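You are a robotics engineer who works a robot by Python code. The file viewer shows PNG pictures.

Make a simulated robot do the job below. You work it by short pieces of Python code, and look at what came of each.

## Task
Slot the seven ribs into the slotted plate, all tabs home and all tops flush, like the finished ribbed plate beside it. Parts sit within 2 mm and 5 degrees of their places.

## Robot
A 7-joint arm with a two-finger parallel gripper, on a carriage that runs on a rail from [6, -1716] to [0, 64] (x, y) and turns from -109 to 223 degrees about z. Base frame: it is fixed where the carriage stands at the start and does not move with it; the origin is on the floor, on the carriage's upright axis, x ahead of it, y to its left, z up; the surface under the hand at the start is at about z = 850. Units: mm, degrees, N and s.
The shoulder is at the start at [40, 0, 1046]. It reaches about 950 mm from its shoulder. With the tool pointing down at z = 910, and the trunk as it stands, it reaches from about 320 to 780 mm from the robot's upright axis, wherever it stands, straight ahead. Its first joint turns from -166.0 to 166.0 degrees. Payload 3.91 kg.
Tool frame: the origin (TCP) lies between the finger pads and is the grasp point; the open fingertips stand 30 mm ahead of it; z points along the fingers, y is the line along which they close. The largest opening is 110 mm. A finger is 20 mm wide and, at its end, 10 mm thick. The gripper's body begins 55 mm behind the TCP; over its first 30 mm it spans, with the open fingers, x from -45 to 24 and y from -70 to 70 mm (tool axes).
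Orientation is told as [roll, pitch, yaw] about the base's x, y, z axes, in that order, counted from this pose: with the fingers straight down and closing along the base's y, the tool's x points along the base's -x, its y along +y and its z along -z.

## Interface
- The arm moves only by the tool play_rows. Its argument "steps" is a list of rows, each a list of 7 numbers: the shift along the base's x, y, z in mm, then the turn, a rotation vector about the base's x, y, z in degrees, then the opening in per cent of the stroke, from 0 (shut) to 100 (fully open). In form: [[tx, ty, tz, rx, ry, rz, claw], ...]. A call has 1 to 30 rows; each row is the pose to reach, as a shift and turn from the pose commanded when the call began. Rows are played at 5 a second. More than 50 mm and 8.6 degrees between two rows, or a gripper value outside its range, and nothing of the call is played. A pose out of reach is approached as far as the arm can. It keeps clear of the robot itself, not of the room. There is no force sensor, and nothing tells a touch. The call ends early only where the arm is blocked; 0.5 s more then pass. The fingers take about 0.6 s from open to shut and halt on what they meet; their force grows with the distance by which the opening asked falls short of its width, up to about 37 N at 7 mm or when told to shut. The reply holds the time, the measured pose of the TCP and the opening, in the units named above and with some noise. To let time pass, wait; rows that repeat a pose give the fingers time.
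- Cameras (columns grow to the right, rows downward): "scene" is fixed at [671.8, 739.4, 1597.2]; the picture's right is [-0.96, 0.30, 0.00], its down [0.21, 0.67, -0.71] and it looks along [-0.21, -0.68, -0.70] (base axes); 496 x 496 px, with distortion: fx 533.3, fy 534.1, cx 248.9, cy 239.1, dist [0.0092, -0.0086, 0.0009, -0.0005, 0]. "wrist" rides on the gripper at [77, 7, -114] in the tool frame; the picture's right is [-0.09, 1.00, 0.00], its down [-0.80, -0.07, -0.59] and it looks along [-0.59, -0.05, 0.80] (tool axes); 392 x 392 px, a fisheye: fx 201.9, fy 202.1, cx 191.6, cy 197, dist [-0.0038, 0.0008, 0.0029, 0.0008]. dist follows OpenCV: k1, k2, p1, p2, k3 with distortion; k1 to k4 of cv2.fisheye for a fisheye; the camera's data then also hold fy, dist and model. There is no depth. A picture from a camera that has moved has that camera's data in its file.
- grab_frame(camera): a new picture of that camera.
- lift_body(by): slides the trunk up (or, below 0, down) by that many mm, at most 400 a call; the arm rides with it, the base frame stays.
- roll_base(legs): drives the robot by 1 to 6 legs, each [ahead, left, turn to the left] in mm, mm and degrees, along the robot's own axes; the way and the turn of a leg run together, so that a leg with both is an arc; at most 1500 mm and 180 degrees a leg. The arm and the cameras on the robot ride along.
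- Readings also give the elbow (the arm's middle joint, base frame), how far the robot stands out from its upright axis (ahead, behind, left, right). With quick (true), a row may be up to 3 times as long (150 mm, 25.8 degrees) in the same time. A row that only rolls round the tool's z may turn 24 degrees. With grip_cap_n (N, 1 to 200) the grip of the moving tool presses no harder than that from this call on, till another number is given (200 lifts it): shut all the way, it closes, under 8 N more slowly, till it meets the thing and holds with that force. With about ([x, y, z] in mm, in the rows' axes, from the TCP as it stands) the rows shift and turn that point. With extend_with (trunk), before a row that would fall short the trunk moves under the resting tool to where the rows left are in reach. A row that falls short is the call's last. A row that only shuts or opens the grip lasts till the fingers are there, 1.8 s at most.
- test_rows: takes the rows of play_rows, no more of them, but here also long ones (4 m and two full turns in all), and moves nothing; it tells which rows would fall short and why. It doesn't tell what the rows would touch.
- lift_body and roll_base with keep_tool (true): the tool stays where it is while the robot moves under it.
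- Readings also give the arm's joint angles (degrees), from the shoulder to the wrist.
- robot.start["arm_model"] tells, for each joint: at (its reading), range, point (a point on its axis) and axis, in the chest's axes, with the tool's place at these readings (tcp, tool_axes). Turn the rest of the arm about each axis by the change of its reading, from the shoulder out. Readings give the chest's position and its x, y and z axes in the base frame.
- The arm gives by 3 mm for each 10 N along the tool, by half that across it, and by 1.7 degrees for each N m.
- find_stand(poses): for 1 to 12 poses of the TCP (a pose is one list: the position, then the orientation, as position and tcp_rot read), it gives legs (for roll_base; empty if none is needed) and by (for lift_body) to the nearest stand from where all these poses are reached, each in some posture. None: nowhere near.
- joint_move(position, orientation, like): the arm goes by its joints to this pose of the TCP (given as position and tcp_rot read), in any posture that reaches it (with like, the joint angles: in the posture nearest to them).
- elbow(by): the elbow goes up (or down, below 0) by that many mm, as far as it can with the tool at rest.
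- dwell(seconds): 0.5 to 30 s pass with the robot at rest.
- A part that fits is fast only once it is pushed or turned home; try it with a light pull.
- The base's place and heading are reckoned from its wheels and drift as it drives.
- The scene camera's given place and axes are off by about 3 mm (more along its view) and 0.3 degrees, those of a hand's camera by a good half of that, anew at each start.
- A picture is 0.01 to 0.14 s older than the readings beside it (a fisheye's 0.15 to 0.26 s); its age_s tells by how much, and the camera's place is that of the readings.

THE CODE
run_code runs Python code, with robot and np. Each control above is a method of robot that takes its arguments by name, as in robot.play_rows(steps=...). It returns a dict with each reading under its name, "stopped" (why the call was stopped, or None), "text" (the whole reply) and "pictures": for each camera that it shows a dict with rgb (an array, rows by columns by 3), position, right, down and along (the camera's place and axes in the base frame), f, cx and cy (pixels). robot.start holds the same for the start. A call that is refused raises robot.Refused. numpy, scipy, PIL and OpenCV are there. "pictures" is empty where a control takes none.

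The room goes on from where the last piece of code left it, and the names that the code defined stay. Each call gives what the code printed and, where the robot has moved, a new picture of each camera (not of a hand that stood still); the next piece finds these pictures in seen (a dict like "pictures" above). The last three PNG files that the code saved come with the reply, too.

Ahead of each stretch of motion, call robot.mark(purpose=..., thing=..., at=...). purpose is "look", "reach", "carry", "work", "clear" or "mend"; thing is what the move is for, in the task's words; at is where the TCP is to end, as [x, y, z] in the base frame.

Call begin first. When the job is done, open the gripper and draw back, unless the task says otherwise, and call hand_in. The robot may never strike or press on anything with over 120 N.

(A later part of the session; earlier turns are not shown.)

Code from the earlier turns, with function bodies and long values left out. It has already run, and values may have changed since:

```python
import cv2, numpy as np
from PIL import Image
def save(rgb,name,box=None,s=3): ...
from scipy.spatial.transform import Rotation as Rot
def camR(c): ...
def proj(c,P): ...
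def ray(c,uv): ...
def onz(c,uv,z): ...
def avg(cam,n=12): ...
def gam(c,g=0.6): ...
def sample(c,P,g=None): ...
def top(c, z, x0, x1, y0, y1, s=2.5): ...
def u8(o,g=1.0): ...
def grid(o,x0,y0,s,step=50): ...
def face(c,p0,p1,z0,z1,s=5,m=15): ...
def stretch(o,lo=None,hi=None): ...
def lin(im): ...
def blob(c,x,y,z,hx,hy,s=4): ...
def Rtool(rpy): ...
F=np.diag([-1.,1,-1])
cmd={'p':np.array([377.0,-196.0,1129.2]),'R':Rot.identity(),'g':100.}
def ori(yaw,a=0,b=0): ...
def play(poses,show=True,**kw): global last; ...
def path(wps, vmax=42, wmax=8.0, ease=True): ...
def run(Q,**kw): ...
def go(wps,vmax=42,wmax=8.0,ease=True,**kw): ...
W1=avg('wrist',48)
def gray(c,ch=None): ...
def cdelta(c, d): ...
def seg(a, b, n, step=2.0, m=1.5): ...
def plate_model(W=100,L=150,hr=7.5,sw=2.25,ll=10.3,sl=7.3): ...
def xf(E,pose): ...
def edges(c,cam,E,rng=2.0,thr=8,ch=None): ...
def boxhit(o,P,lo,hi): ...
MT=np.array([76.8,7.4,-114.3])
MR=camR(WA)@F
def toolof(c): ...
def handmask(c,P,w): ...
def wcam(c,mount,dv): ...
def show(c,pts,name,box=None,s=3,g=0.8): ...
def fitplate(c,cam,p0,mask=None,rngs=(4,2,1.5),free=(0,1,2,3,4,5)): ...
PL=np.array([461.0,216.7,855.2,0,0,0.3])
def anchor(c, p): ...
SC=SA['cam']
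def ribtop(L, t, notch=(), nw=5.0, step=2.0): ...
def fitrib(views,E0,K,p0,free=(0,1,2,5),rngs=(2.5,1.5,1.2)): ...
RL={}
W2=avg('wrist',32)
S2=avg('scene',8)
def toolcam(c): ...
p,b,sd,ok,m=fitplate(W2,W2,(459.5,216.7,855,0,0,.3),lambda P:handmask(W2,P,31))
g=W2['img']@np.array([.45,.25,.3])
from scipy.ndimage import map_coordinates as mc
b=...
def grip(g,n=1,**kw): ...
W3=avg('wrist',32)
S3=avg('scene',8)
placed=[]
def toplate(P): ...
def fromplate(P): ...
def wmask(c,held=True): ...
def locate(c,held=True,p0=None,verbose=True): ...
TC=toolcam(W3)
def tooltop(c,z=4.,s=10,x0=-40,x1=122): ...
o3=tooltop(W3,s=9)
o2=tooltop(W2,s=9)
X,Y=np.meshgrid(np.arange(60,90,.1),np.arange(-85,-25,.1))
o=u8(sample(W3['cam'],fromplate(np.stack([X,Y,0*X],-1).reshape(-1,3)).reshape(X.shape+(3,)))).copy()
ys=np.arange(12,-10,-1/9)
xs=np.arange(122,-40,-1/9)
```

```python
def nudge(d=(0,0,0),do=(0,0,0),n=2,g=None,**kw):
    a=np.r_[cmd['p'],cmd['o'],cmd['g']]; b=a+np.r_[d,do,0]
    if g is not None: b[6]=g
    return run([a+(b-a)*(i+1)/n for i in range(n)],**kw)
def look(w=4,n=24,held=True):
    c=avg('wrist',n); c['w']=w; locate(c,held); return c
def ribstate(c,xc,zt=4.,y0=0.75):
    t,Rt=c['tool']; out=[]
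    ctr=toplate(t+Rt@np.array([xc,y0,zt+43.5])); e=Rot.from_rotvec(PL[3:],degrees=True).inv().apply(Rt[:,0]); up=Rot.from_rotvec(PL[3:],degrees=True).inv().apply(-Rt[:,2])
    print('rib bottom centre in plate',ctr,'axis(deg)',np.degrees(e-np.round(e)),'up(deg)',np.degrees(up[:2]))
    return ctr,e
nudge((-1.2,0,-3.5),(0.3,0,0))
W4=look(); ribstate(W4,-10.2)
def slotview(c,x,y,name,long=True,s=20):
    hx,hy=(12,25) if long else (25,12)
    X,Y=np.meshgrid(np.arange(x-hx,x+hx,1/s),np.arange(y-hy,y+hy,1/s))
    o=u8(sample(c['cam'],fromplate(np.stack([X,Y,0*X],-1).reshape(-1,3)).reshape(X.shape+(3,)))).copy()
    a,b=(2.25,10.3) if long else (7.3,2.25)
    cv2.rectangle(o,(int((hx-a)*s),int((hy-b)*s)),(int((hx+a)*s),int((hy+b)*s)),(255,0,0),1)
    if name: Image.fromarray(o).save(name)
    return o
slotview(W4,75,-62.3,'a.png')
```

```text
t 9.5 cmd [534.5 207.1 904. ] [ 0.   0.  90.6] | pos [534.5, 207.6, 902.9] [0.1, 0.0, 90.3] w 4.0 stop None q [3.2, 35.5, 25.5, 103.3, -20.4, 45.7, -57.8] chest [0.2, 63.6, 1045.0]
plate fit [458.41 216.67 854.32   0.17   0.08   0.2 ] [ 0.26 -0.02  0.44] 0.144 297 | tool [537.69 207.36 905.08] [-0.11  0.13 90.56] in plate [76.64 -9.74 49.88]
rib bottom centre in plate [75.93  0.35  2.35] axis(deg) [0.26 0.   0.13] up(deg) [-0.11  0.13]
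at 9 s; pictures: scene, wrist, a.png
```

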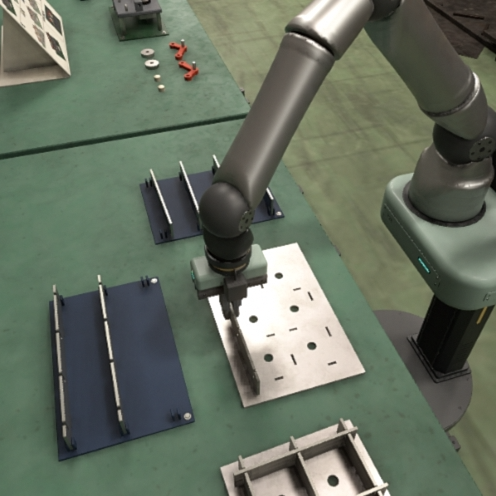

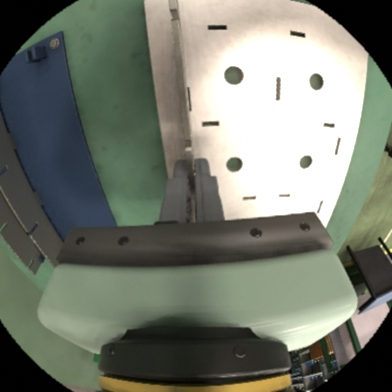

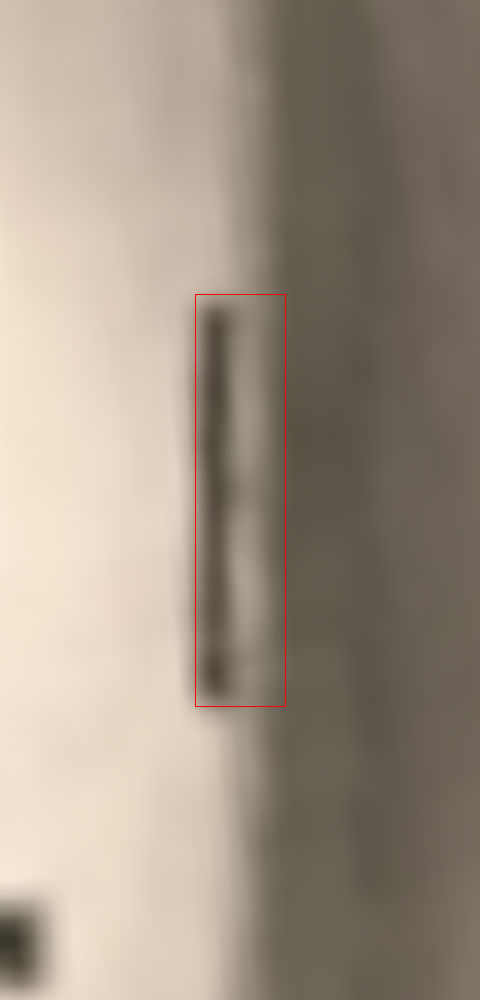

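```python
print([ (p['age_s'],p['position'].tolist()) for p in W4['all'][::6]])
def single(p,w=4):
    c=dict(p); c['img']=p['rgb'].astype(float); c['w']=w; return c
for p in (W4['all'][0],W4['all'][-1],seen['wrist']):
    c=single(p); locate(c); 
W5=look(); ribstate(W5,-10.2); print(W5['all'][0]['age_s'])
```

```text
[(0.188, [528.3, 130.1, 1018.3]), (0.188, [528.3, 130.1, 1018.3]), (0.188, [528.3, 130.1, 1018.3]), (0.188, [528.3, 130.1, 1018.3])]
plate fit [458.42 216.67 854.33   0.14   0.06   0.2 ] [ 0.21 -0.06  0.4 ] 0.142 297 | tool [537.7  207.33 905.04] [-0.09  0.1  90.55] in plate [76.65 -9.77 49.84]
plate fit [458.42 216.67 854.33   0.16   0.06   0.2 ] [ 0.24 -0.05  0.41] 0.146 297 | tool [537.69 207.36 905.05] [-0.09  0.12 90.56] in plate [76.64 -9.74 49.85]
plate fit [458.39 216.67 854.3    0.19   0.1    0.2 ] [0.31 0.02 0.47] 0.154 297 | tool [537.69 207.38 905.13] [-0.13  0.15 90.56] in plate [76.64 -9.72 49.93]
plate fit [458.4  216.67 854.31   0.18   0.08   0.2 ] [ 0.27 -0.    0.45] 0.146 297 | tool [537.69 207.37 905.09] [-0.11  0.13 90.56] in plate [76.64 -9.73 49.89]
rib bottom centre in plate [75.94  0.35  2.37] axis(deg) [0.26 0.   0.13] up(deg) [-0.11  0.13]
0.188
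at 9 s; pictures: none, as the robot has not moved
```

```python
r=robot.dwell(seconds=0.5); print(r['t'],r['position'],r['tcp_rot'])
W5=look(); ribstate(W5,-10.2); print(W5['all'][0]['age_s'],toolof(W5)[0])
slotview(W5,75,-62.3,'a.png');
```

```text
10.0 [534.5, 207.6, 902.9] [0.1, 0.0, 90.4]
plate fit [459.28 216.29 855.94   0.2   -0.02   0.26] [0.29 0.01 0.39] 0.146 294 | tool [536.95 207.68 903.33] [ 0.01  0.15 90.51] in plate [75.9  -9.42 48.13]
rib bottom centre in plate [75.11  0.65  0.6 ] axis(deg) [0.21 0.   0.15] up(deg) [0.01 0.15]
0.196 [535.21 207.05 904.06]
at 10 s; pictures: scene, wrist, a.png
```

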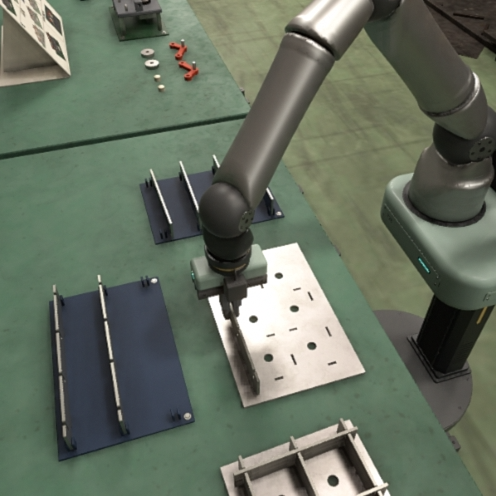

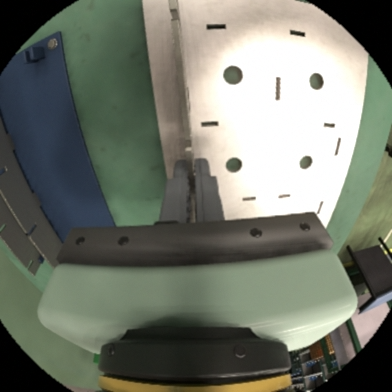

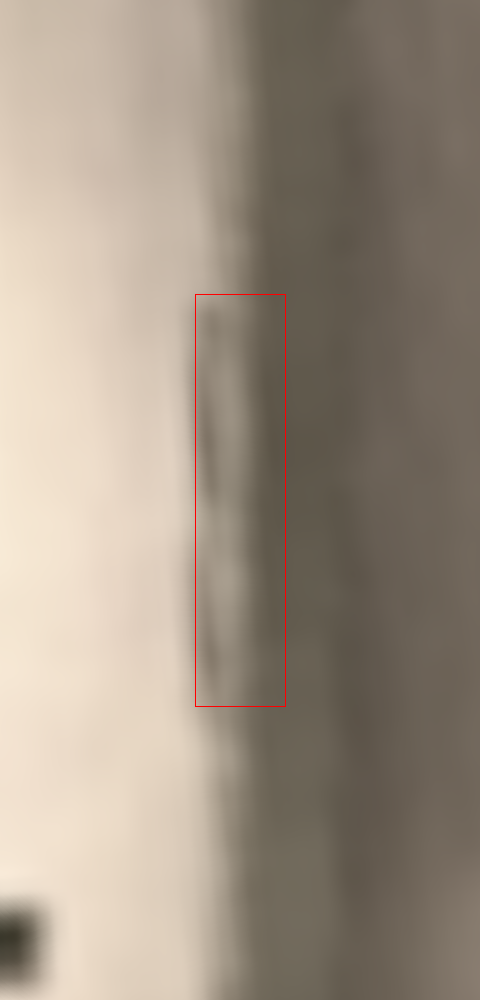

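```python
def steps(lst,**kw):
    a=np.r_[cmd['p'],cmd['o'],cmd['g']]
    return run([a+np.r_[d,np.zeros(7-len(d))] for d in lst],**kw)
d=np.array([-0.11,-0.6,0,-0.2]); z=np.array([0,0,1,0])
steps([d,d-1*z,d-2.2*z,d-3.5*z,d-3.5*z])
W6=look(); ribstate(W6,-10.2)
o6=tooltop(W6,s=9); Image.fromarray(np.vstack([u8(tooltop(W5,s=9),1.2),u8(o6,1.2)])).save('a.png')
```

```text
t 11.0 cmd [534.39 206.5  900.5 ] [ 0.   0.  90.4] | pos [533.6, 207.7, 901.7] [-0.1, -0.3, 90.4] w 4.0 stop None q [3.4, 35.7, 25.5, 103.6, -20.5, 45.0, -57.9] chest [0.2, 63.7, 1044.9]
plate fit [458.78 216.95 855.65   0.16  -0.01   0.31] [ 0.32 -0.02  0.42] 0.153 289 | tool [536.77 207.18 900.63] [-0.12 -0.17 90.45] in plate [75.71 -9.91 45.43]
rib bottom centre in plate [75.04  0.42 -2.04] axis(deg) [ 0.15  0.   -0.17] up(deg) [-0.12 -0.17]
at 11 s; pictures: scene, wrist, a.png
```

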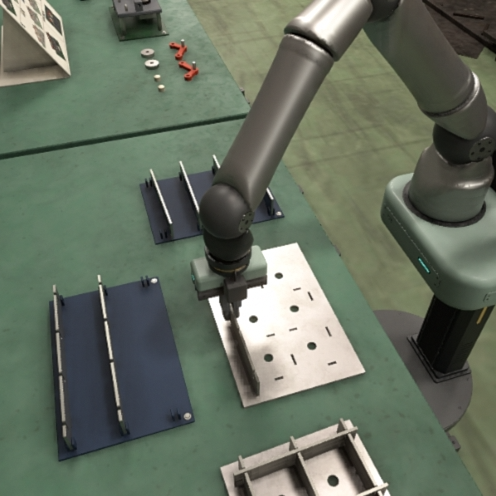

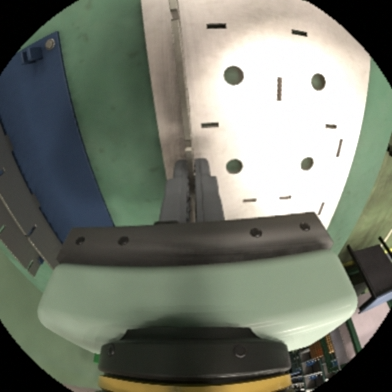

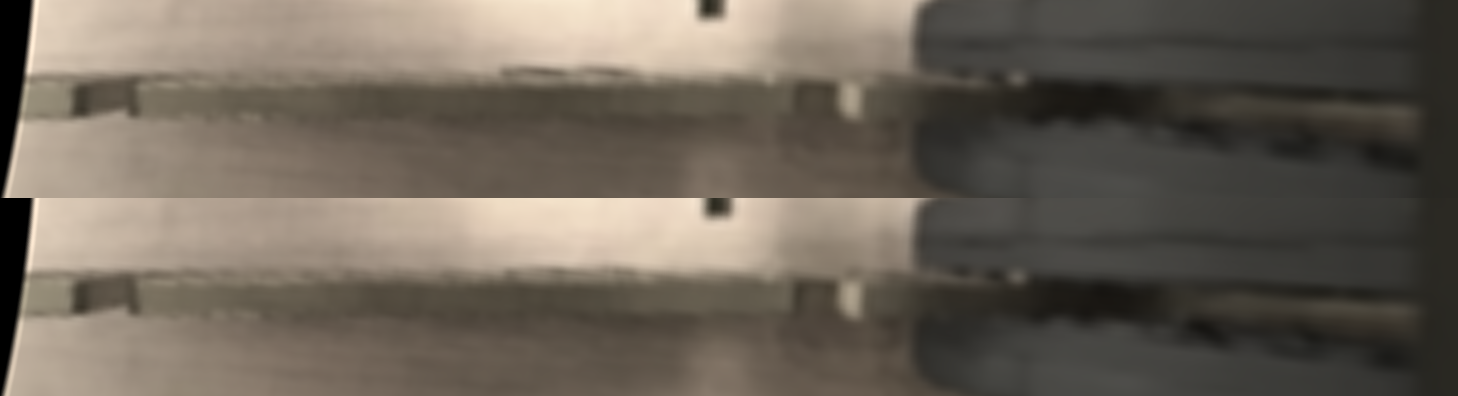

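```python
def faceim(c,i,s=8,y0=-145,y1=10,R=RL):
    p=R[i]; side=-2 if c['position'][0]<p[0] else 2
    Y,Z=np.meshgrid(np.arange(y0,y1,1/s),np.arange(6,-52,-1/s))
    P=xf(np.c_[np.full(Y.size,side),Y.ravel(),Z.ravel(),np.zeros((Y.size,6))],np.r_[p[:2],899,p[3:]])[:,:3].reshape(Y.shape+(3,))
    o=stretch(sample(c['cam'],P),15,110).copy()
    for z in (0,-10,-20,-30,-40,-45): cv2.line(o,(0,int((6-z)*s)),(25,int((6-z)*s)),(255,0,0),1); cv2.line(o,(500,int((6-z)*s)),(530,int((6-z)*s)),(255,0,0),1)
    return o
Image.fromarray(np.vstack([faceim(W2,2),faceim(W2,3),faceim(W1,3)])).save('a.png')
S6=avg('scene',12); S6['cam']=dict(SC,img=S6['img'],rgb=S6['rgb'])
Image.fromarray(np.vstack([faceim(W6,2),faceim(W5,2)])).save('b.png')
save(np.hstack([gam(S3,.7)[320:410,220:275],gam(S6,.7)[320:410,220:275]]),'c.png',s=12)
```

```text
at 11 s; pictures: a.png, b.png, c.png
```

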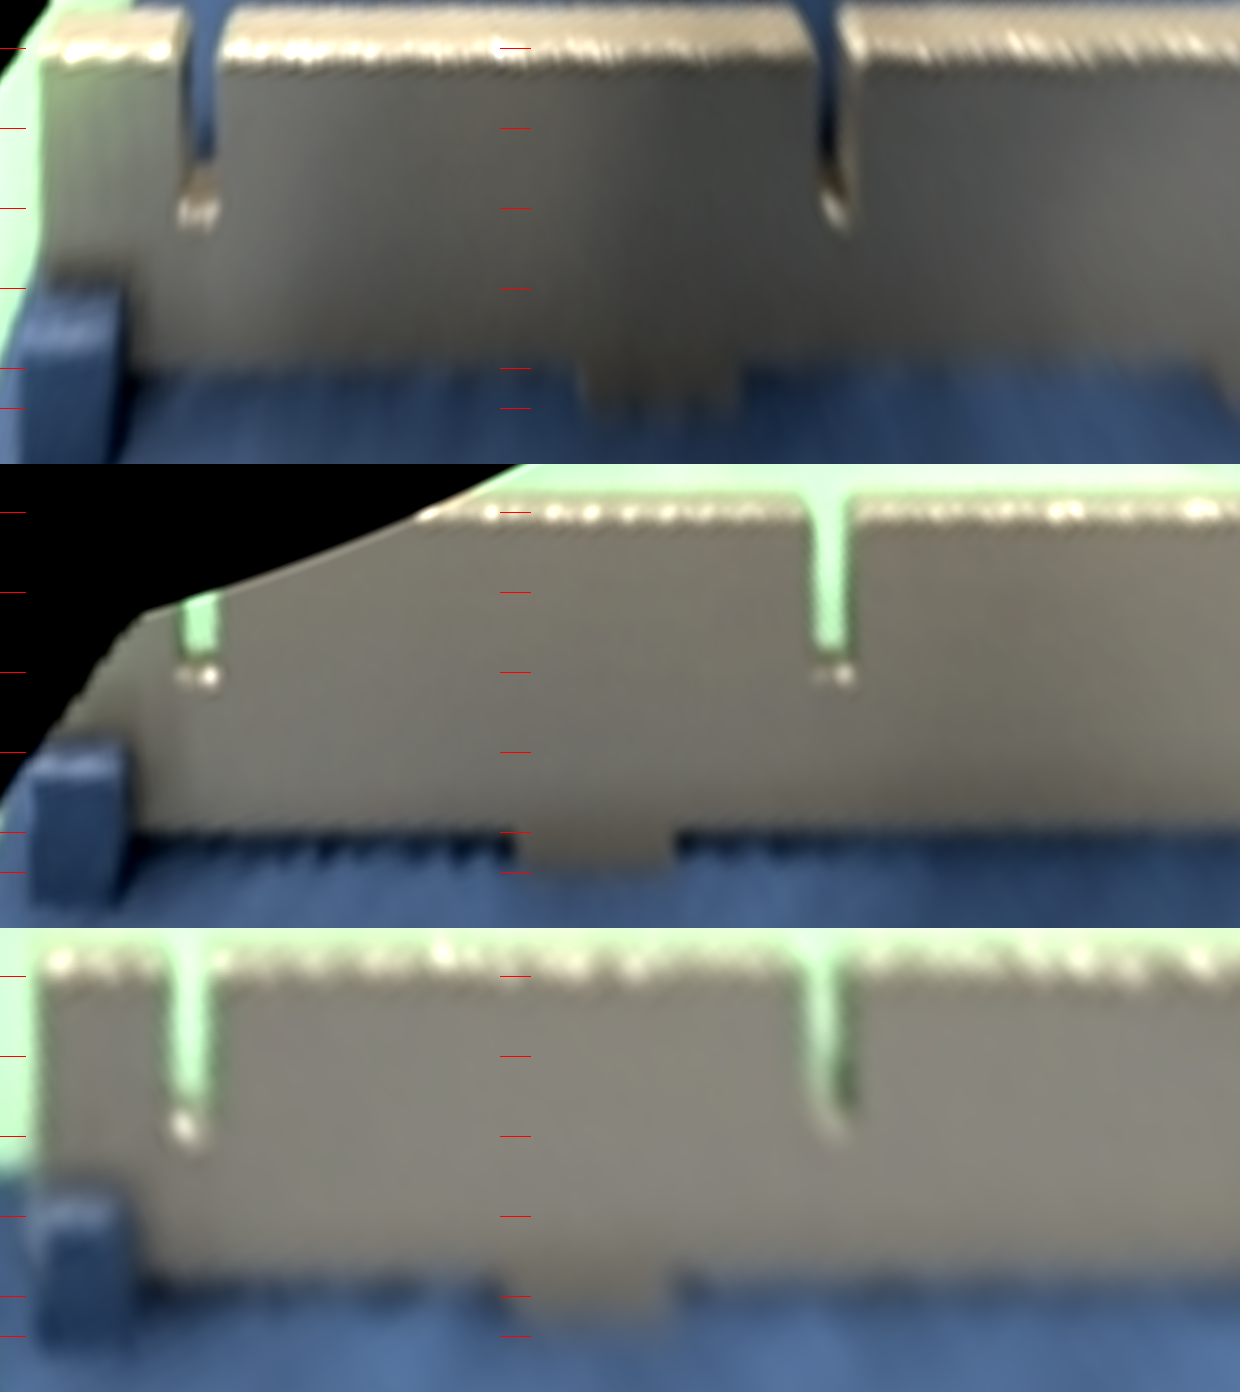

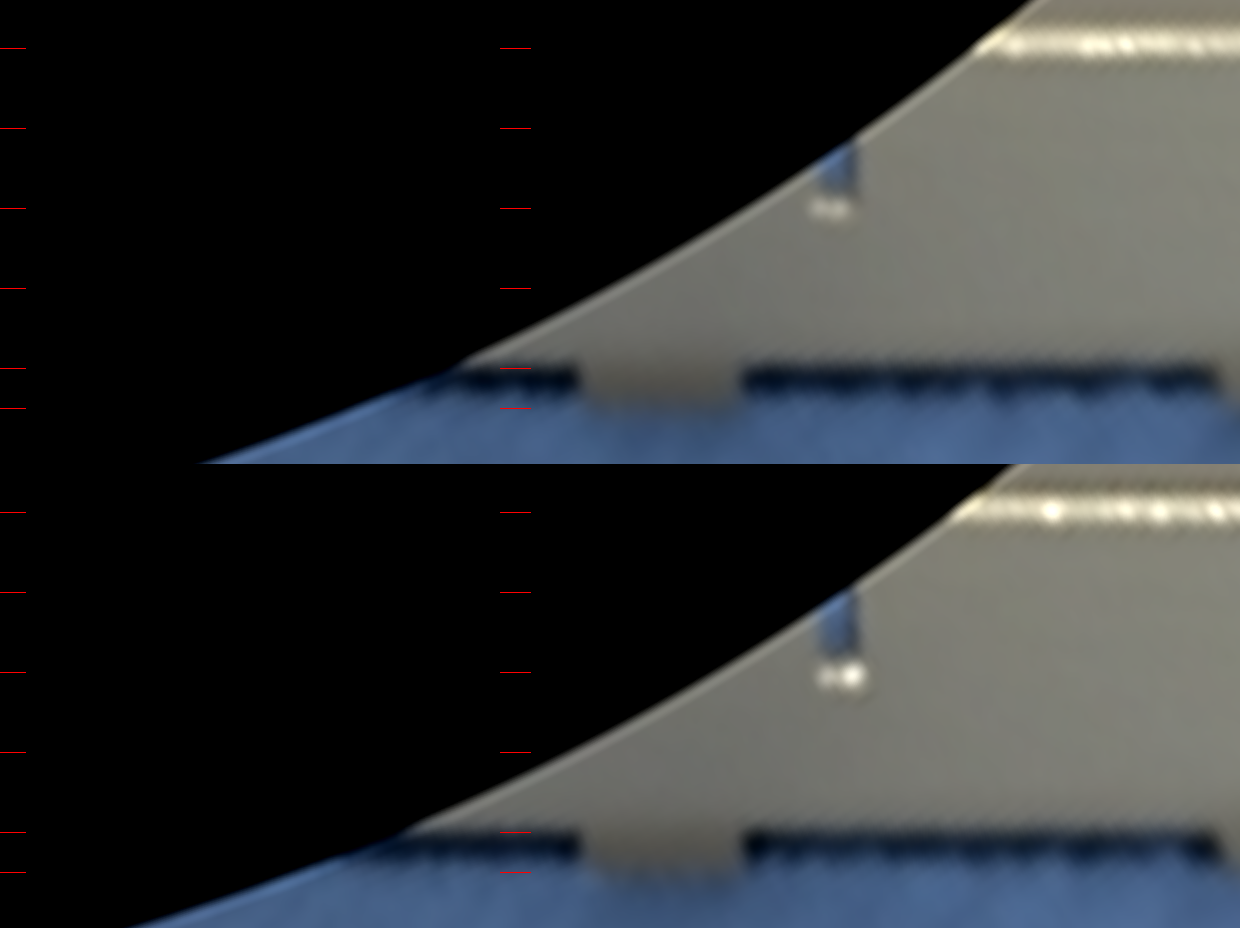

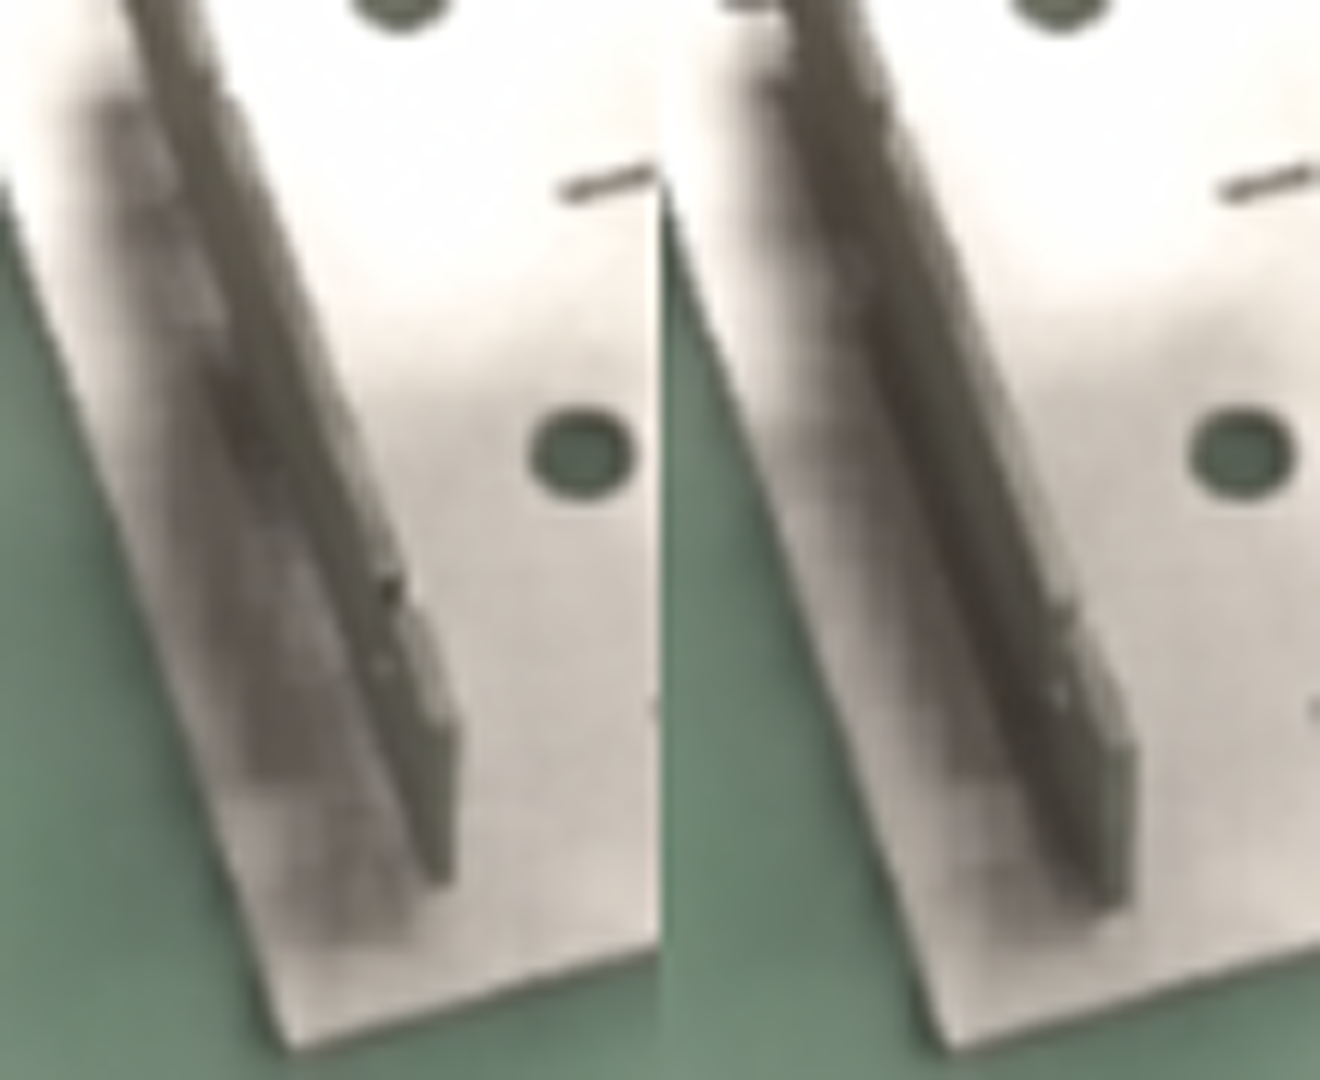

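```python
robot.mark(purpose="work",thing="first long rib",at=[534.4,206.5,899])
steps([(0,0,-1.8),(0,0,-3.5),(0,0,-5),(0,0,-5)])
W7=look()
def ribstate(c,xc,zt=4.,y0=0.75):
    t,Rt=c['tool']; Rp=Rot.from_rotvec(PL[3:],degrees=True).inv()
    ctr=toplate(t+Rt@np.array([xc,y0,zt+45])); e=Rp.apply(Rt[:,0]); up=Rp.apply(-Rt[:,2])
    print('tab-level centre in plate',ctr,'axis(deg)',np.degrees(e-np.round(e)),'up(deg)',np.degrees(up[:2]))
    return ctr,e
ribstate(W7,-10.2)
Image.fromarray(np.vstack([u8(o6,1.2),u8(tooltop(W7,s=9),1.2)])).save('a.png')
```

```text
t 11.9 cmd [534.39 206.5  895.5 ] [ 0.   0.  90.4] | pos [533.9, 207.8, 898.8] [0.0, -0.2, 90.4] w 4.0 stop None q [3.2, 36.0, 25.4, 103.4, -20.6, 45.1, -57.8] chest [0.8, 63.7, 1046.6]
plate fit [459.54 217.6  856.14   0.15   0.02   0.26] [ 0.3  -0.04  0.42] 0.147 287 | tool [536.88 207.41 898.84] [ 0.03  0.05 90.46] in plate [75.83 -9.69 43.64]
tab-level centre in plate [75.03  0.46 -5.37] axis(deg) [0.16 0.   0.05] up(deg) [0.03 0.05]
at 12 s; pictures: scene, wrist, a.png
```

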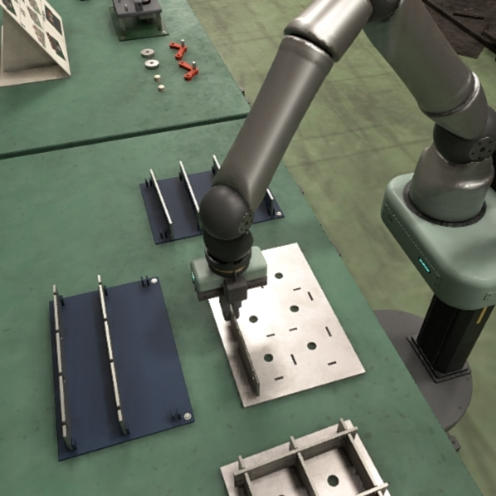

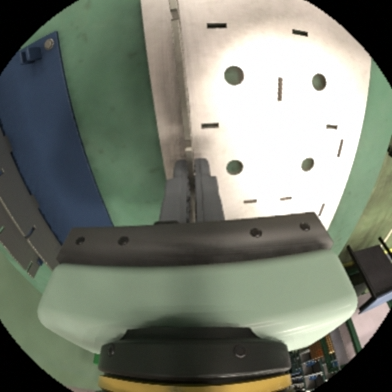

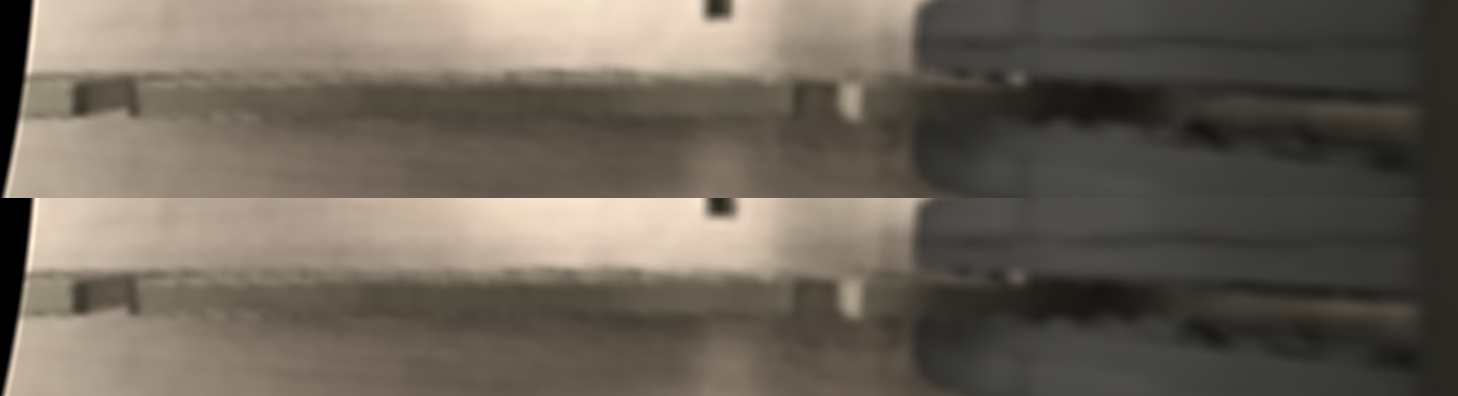

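```python
def test(Q):
    rows=[[float(v) for v in list(x[:3]-cmd['p'])+list((ori(*x[3:6])*ori(*cmd['o']).inv()).as_rotvec(degrees=True))+[x[6]]] for x in np.array(Q,float)]
    return robot.test_rows(steps=rows)['text']
def l3pose(a,b,yg=209,h=39.,up=0):
    Ra=Rot.from_euler('y',-a,degrees=True)
    return np.array([810.2,yg,864])+Ra.apply([0,0,h+up])
for b in (0,10,15):
    for a in (8,9,10,11):
        res=[]
        for dx in (0,4,8):
            T=l3pose(a,b)+[dx,0,0]; res.append('ok' if 'every' in test([np.r_[T,90.4,a,b,28]]) else 'no')
        w=T-[8,0,0]+ori(90,a,b).apply([0,0,205])
        print(b,a,res,np.hypot(np.hypot(w[0],w[1]-64)-40,w[2]-1046).round(1))
```

```text
0 8 ['no', 'no', 'no'] 752.0
0 9 ['no', 'no', 'no'] 747.9
0 10 ['ok', 'no', 'no'] 743.7
0 11 ['ok', 'ok', 'no'] 739.5
10 8 ['ok', 'no', 'no'] 746.5
10 9 ['ok', 'ok', 'no'] 742.3
10 10 ['ok', 'ok', 'ok'] 738.2
10 11 ['ok', 'ok', 'ok'] 734.1
15 8 ['ok', 'no', 'no'] 744.5
15 9 ['ok', 'ok', 'no'] 740.4
15 10 ['ok', 'ok', 'ok'] 736.3
15 11 ['ok', 'ok', 'ok'] 732.2
at 12 s; pictures: scene, wrist
```

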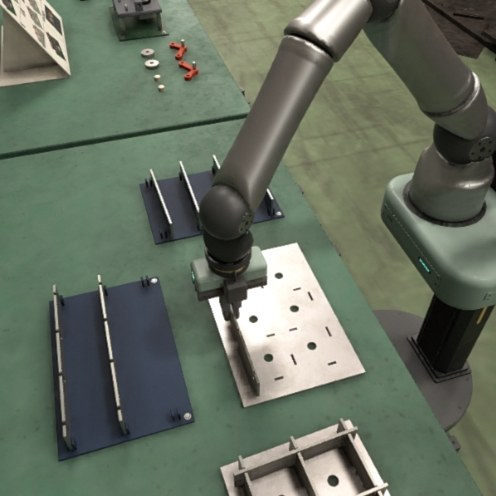

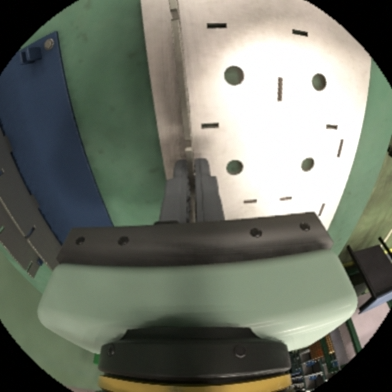

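```python
def ribbox(kind,v):
    return ((v-4,-143,0),(v+4,143,42)) if kind=='L' else ((-93,v-4,0),(93,v+4,42))
placed.append(ribbox('L',75))
def hold(Q,n=1): return np.vstack([Q]+[Q[-1:]]*n)
robot.mark(purpose="clear",thing="first long rib",at=[534.4,206.5,940])
steps([(0,0,3.2),(0,0,3.2,0,0,0,26)])
robot.mark(purpose="reach",thing="second long rib",at=[735,208,903])
o=(90.4,0,0)
run(hold(path([((534.4,206.5,930),o,26),((560,207,950),o,26),((712,208,950),o,26),((735,208,930),o,26),((735,208,903),o,26)])))
W8=look(w=29,held=False)
def ribline(c,z=4.,vs=(25,45,65,85,105,125,160,180,200,215),verbose=True):
    g=c['img']@np.array([.45,.25,.3]); TC=toolcam(c); out=[]
    for v in vs:
        u0=174+(v-20)*.115; us=np.arange(u0-10,u0+10,.1); pr=np.mean([mc(g,[np.full_like(us,v+k),us+k*.115],order=3) for k in (-3,-2,-1,0,1,2,3)],0); gr=np.gradient(pr)
        A,B=onz(TC,np.array([us[gr.argmax()],v]),z),onz(TC,np.array([us[gr.argmin()],v]),z); out.append((A[0],A[1],B[1]))
    out=np.array(out); k=np.polyfit(out[:,0],out[:,1],1)
    if verbose: print(out.T)
    print('rib centre y at TCP',round(k[1]+2.05,2),'slope deg',round(np.degrees(k[0]),2))
    return k
ribline(W8)
Image.fromarray(np.vstack([u8(o2,.8),u8(tooltop(W8,s=9),.8)])).save('a.png')
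```

```text
t 12.6 cmd [534.39 206.5  898.7 ] [ 0.   0.  90.4] | pos [534.4, 206.6, 897.8] [0.0, -0.2, 90.4] w 28.8 stop None q [3.3, 36.0, 25.3, 103.6, -20.6, 45.0, -57.8] chest [1.2, 63.6, 1046.4]
t 14.9 cmd [735. 208. 903.] [ 0.   0.  90.4] | pos [736.0, 208.8, 902.7] [0.1, -0.2, 90.4] w 28.8 stop None q [-3.2, 64.7, 23.1, 45.0, -21.6, 73.4, -70.3] chest [1.2, 63.6, 1046.5]
numpy/_core/_methods.py:222: RuntimeWarning: Degrees of freedom <= 0 for slice
  ret = _var(a, axis=axis, dtype=dtype, out=out, ddof=ddof,
numpy/_core/_methods.py:180: RuntimeWarning: invalid value encountered in divide
  arrmean = um.true_divide(arrmean, div, out=arrmean,
numpy/_core/_methods.py:214: RuntimeWarning: invalid value encountered in scalar divide
  ret = ret.dtype.type(ret / rcount)
plate fit [ 785.42  163.56 1134.33  -81.95   -2.46   36.5 ] [0. 0. 0.] nan 0 | tool [517.08 449.6  877.5 ] [ 66.92 -64.95   0.94] in plate [ 57.3  232.61  22.3 ]
[[103.69  91.54  79.65  67.8   55.77  43.33  19.61   4.27 -13.08 -27.86]
 [ -0.03  -0.03  -0.09  -0.09  -0.09  -0.21  -0.37  -0.38  -0.25  -0.51]
 [  4.41   4.29   4.31   4.53   4.32   4.78   4.09   4.48   4.08   4.32]]
rib centre y at TCP 1.7 slope deg 0.19
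at 15 s; pictures: scene, wrist, a.png
```

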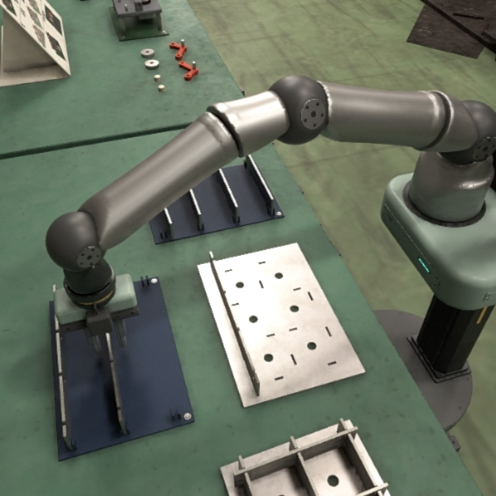

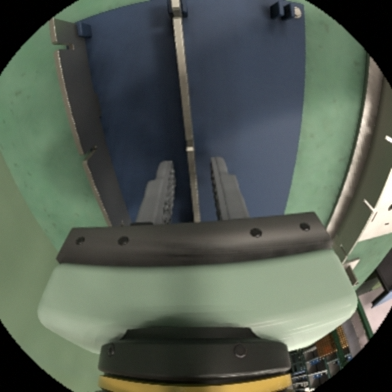

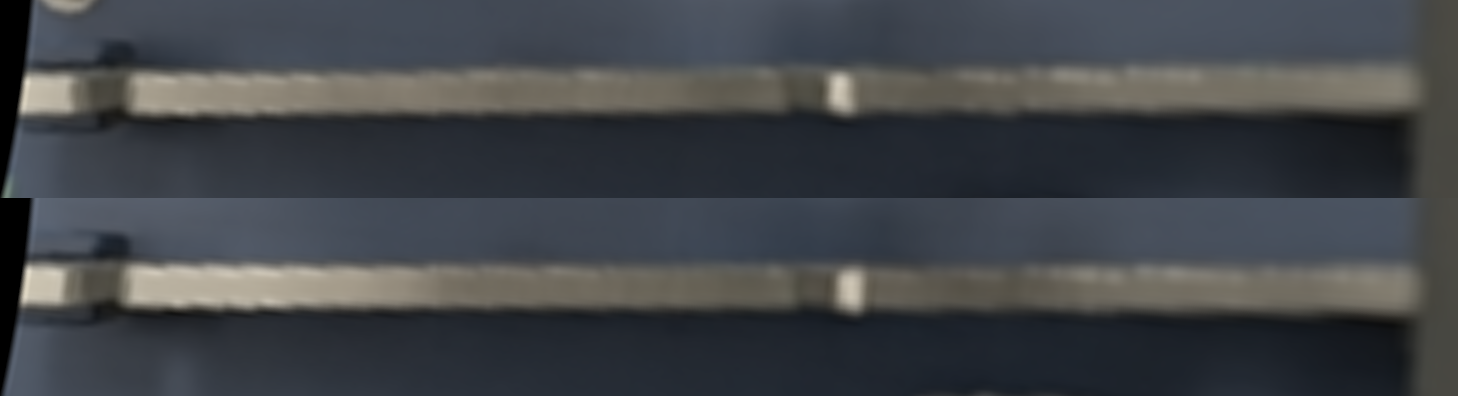

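```python
steps([(-0.8,0,0,0,0,0,-26)])
W9=avg('wrist',16); W9['w']=4
robot.mark(purpose="carry",thing="second long rib",at=[384.3,225.7,897])
Q=path([((734.2,208,928),(90.4,0,0),0),((715,208,958),(84,0,0),0),((560,216,975),(0,0,0),0),((400,224,958),(-83,0,0),0),((384.3,225.7,930),(-89.6,0,0),0),((384.3,225.7,906.5),(-89.6,0,0),0)],vmax=36,wmax=8.3)
print(len(Q)); print(test(Q[:30]))
if len(Q)>29: print(Q)
```

```text
t 15.5 cmd [734.2 208.  903. ] [ 0.   0.  90.4] | pos [733.9, 208.9, 903.6] [0.1, -0.2, 90.4] w 3.7 stop None q [-3.2, 64.4, 23.1, 45.6, -21.6, 73.1, -70.2] chest [1.3, 63.6, 1046.4]
26
would fall short: row 26 (row 26: joint 6, 7 at its end (1 is at the shoulder); short by 11.0 mm and 3.0 degrees; another posture of the arm reaches the last pose; with extend_with the robot looks for a place from which the rows are in reach)
at 16 s; pictures: scene, wrist
```

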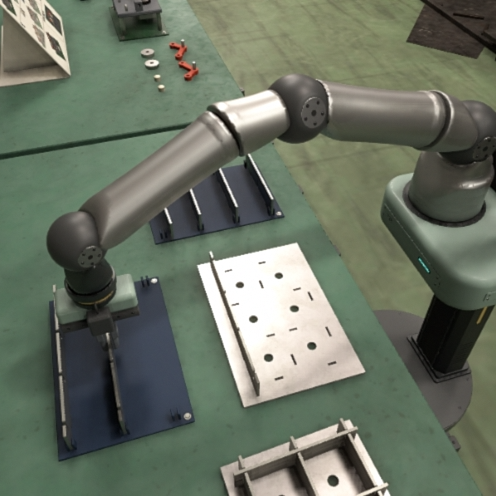

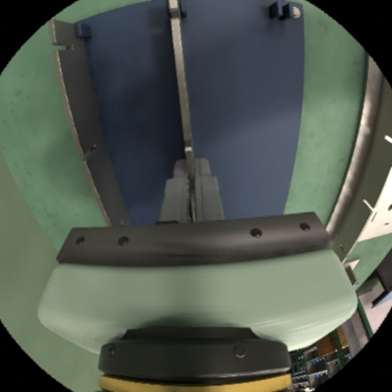

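```python
for x in Q[-4:]: print(x,(ori(*x[3:6])*ori(*cmd['o']).inv()).as_rotvec(degrees=True))
Q=path([((734.2,208,928),(90.4,0,0),0),((715,208,958),(84,0,0),0),((560,216,975),(0,0,0),0),((400,224,958),(-83,0,0),0),((384.3,225.7,930),(-89.55,0,0),0),((384.3,225.7,906.5),(-89.55,0,0),0)],vmax=36,wmax=8.3)
print(test(Q)); print(test(np.vstack([Q,Q[-1]-[0,0,12,0,0,0,0]]))); print(Q[:,:4])
Image.fromarray(np.vstack([u8(tooltop(W8,s=9),.8),u8(tooltop(W9,s=9),.8)])).save('a.png'); ribline(W9,z=2.5,vs=(25,45,65,85,105,125))
```

```text
[405.03 223.63 959.25 -80.7    0.     0.     0.  ] [   0.     0.  -171.1]
[387.12 225.36 941.12 -88.45   0.     0.     0.  ] [   0.      0.   -178.85]
[384.3  225.7  918.19 -89.6    0.     0.     0.  ] [ -0.  -0. 180.]
[384.3 225.7 906.5 -89.6   0.    0.    0. ] [ -0.  -0. 180.]
every row is in reach
every row is in reach
[[734.2  208.   917.02  90.4 ]
 [728.52 208.   943.89  88.62]
 [707.51 208.03 959.75  80.94]
 [689.36 208.33 963.63  72.86]
 [672.98 208.87 966.67  64.78]
 [657.83 209.59 969.05  56.7 ]
 [643.52 210.43 970.91  48.62]
 [629.73 211.35 972.33  40.54]
 [616.22 212.31 973.39  32.46]
 [602.75 213.29 974.15  24.37]
 [589.1  214.24 974.64  16.29]
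 [575.02 215.16 974.91   8.21]
 [560.25 215.99 975.     0.13]
 [545.13 216.72 974.92  -7.95]
 [530.19 217.38 974.65 -16.03]
 [515.32 218.01 974.14 -24.11]
 [500.44 218.62 973.34 -32.19]
 [485.45 219.24 972.22 -40.28]
 [470.25 219.91 970.7  -48.36]
 [454.75 220.65 968.74 -56.44]
 [438.81 221.49 966.24 -64.52]
 [422.32 222.46 963.12 -72.6 ]
 [405.1  223.63 959.26 -80.68]
 [387.11 225.36 941.12 -88.41]
 [384.3  225.7  918.18 -89.55]
 [384.3  225.7  906.5  -89.55]]
[[103.51  91.5   79.74  68.03  56.15  43.84]
 [ -1.04  -1.05  -1.02  -1.04  -1.07  -1.  ]
 [  3.19   3.17   3.23   3.36   3.46   3.7 ]]
rib centre y at TCP 1.03 slope deg -0.01
at 16 s; pictures: scene, wrist, a.png
```

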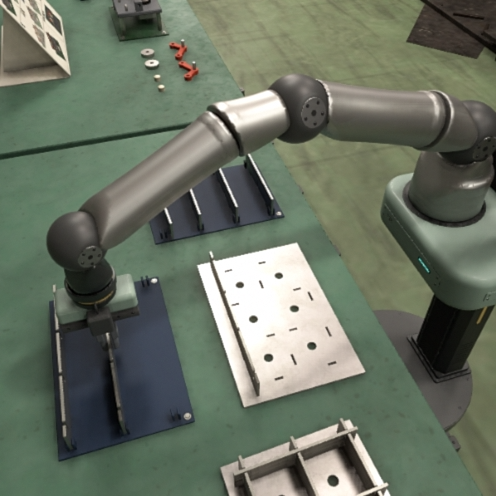

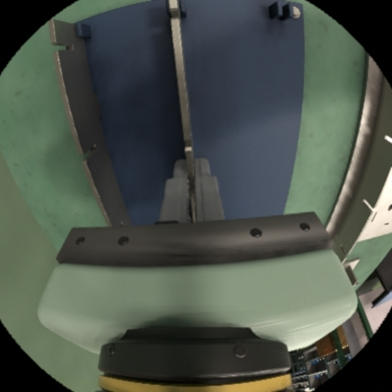

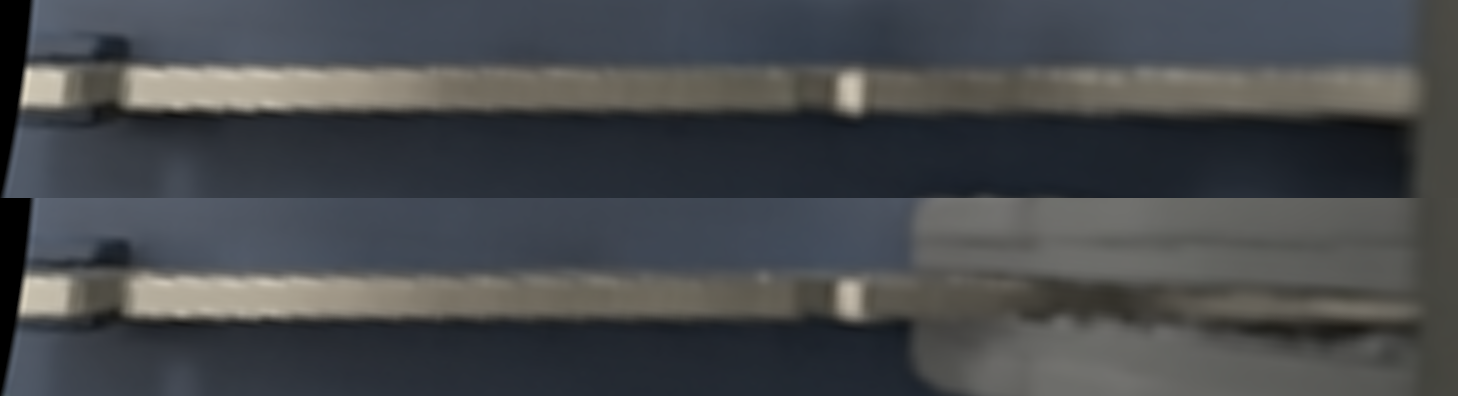

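```python
Q=np.vstack([Q[:-1],Q[-1]+[0,0,3,0,0,0,0],Q[-1],Q[-1]])
run(Q)
def locate(c,held=True,p0=None,verbose=True):
    p0=PL.copy() if p0 is None else p0
    p,b,sd,ok,m=fitplate(c,c,p0,wmask(c,held),rngs=(4,2,1.5))
    c['cam']=anchor(c,p); c['pts']=m[ok]; t,Rt=toolof(c['cam']); c['tool']=(t,Rt)
    if verbose: print('plate fit',p,b,round(sd,3),ok.sum(),'| tool',t,Rot.from_matrix(Rt@F).as_euler('xyz',degrees=True),'in plate',toplate(t))
    return t,Rt
W10=look(); ribstate(W10,-9.7,zt=2.3,y0=.85)
Image.fromarray(np.vstack([u8(tooltop(W9,s=9),.8),u8(tooltop(W10,s=9),1.2)])).save('a.png')
show(W10,[(W10['pts'],(255,0,0))],'b.png',(100,0,392,240),5,1)
slotview(W10,-75,62,'c.png');
```

```text
t 21.2 cmd [384.3 225.7 906.5] [  0.     0.   -89.55] | pos [383.6, 225.6, 907.1] [0.2, 0.2, -89.2] w 3.8 stop None q [-33.0, 18.3, -8.8, 129.4, 5.3, 32.5, 109.4] chest [1.3, 63.6, 1046.5]
plate fit [460.75 215.9  854.54  -0.07  -0.     0.33] [ 0.51 -0.12  0.23] 0.16 207 | tool [385.15 227.94 907.23] [  0.03   0.25 -89.24] in plate [-75.79  11.63  52.03]
tab-level centre in plate [-74.84   2.15   4.69] axis(deg) [-0.46 -0.    0.25] up(deg) [-0.03 -0.25]
at 21 s; pictures: scene, wrist, a.png, b.png, c.png
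```

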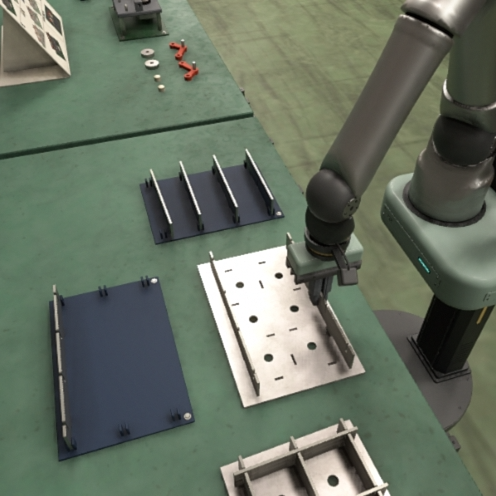

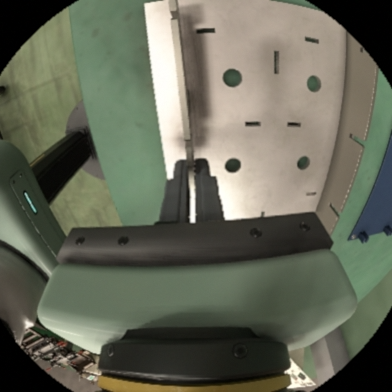

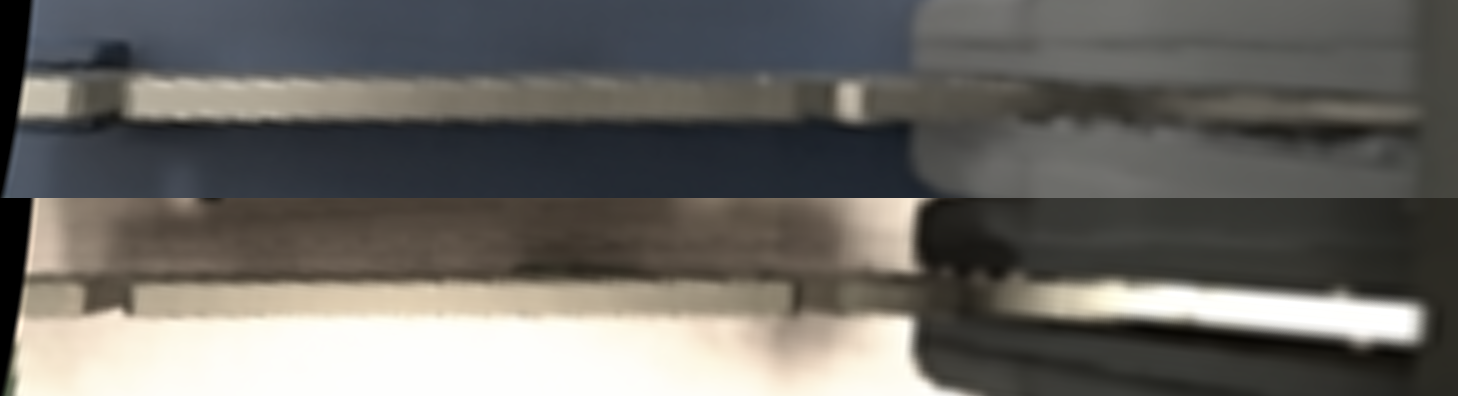

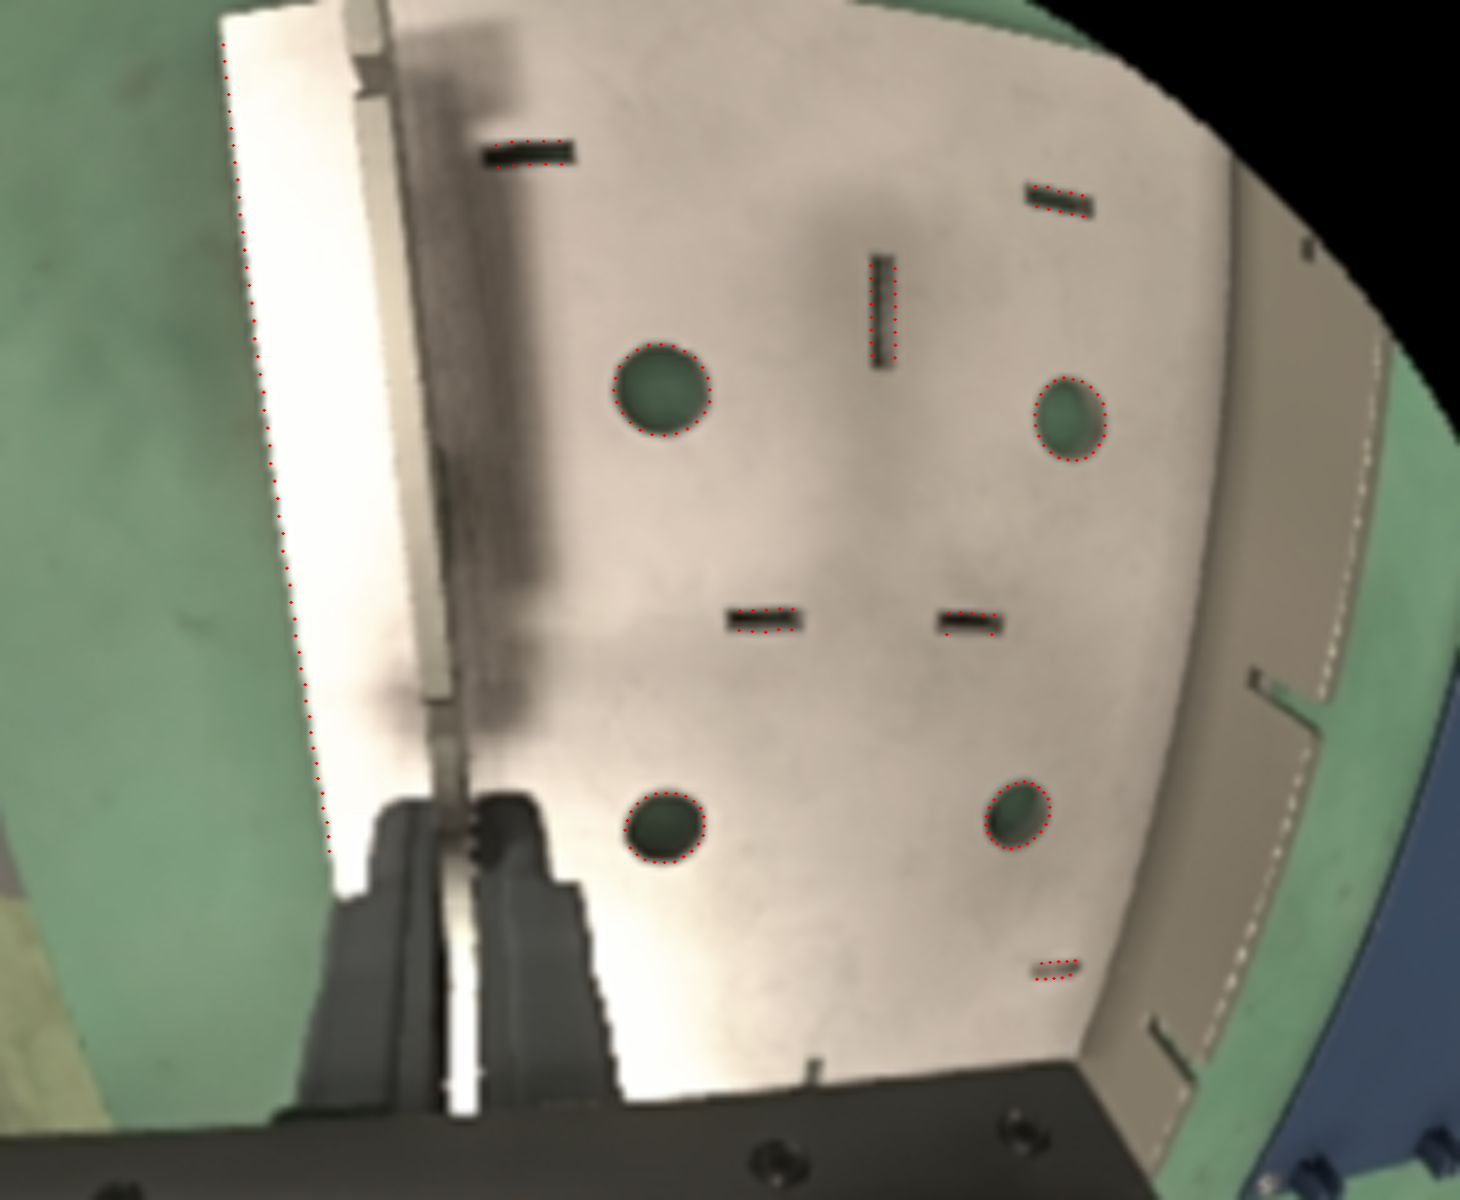

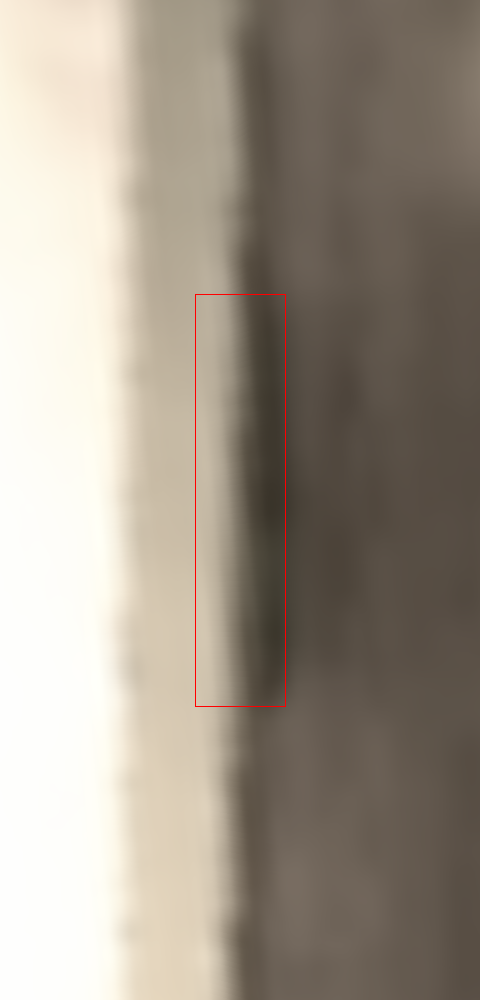

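```python
d=np.array([-0.15,-2.0,-2.8,-0.42,0,-0.2])
steps([d*[.7,.7,.4,.7,.7,.7],d,d])
W11=look(); ribstate(W11,-9.7,zt=3.0,y0=.85)
slotview(W11,-75,62,'c.png');
```

```text
t 22.0 cmd [384.15 223.7  903.7 ] [ -0.    -0.2  -89.97] | pos [383.5, 223.1, 904.0] [0.0, -0.1, -89.8] w 3.8 stop None q [-33.2, 18.7, -9.1, 129.5, 5.0, 32.3, 110.0] chest [1.3, 63.6, 1046.4]
plate fit [459.92 214.7  854.95  -0.04  -0.11   0.22] [ 0.61 -0.13  0.27] 0.156 210 | tool [384.99 226.52 903.8 ] [ -0.14  -0.17 -89.71] in plate [-75.96  10.22  48.6 ]
tab-level centre in plate [-75.23   0.38   0.62] axis(deg) [ 0.01 -0.   -0.17] up(deg) [0.14 0.17]
at 22 s; pictures: scene, wrist, c.png
```

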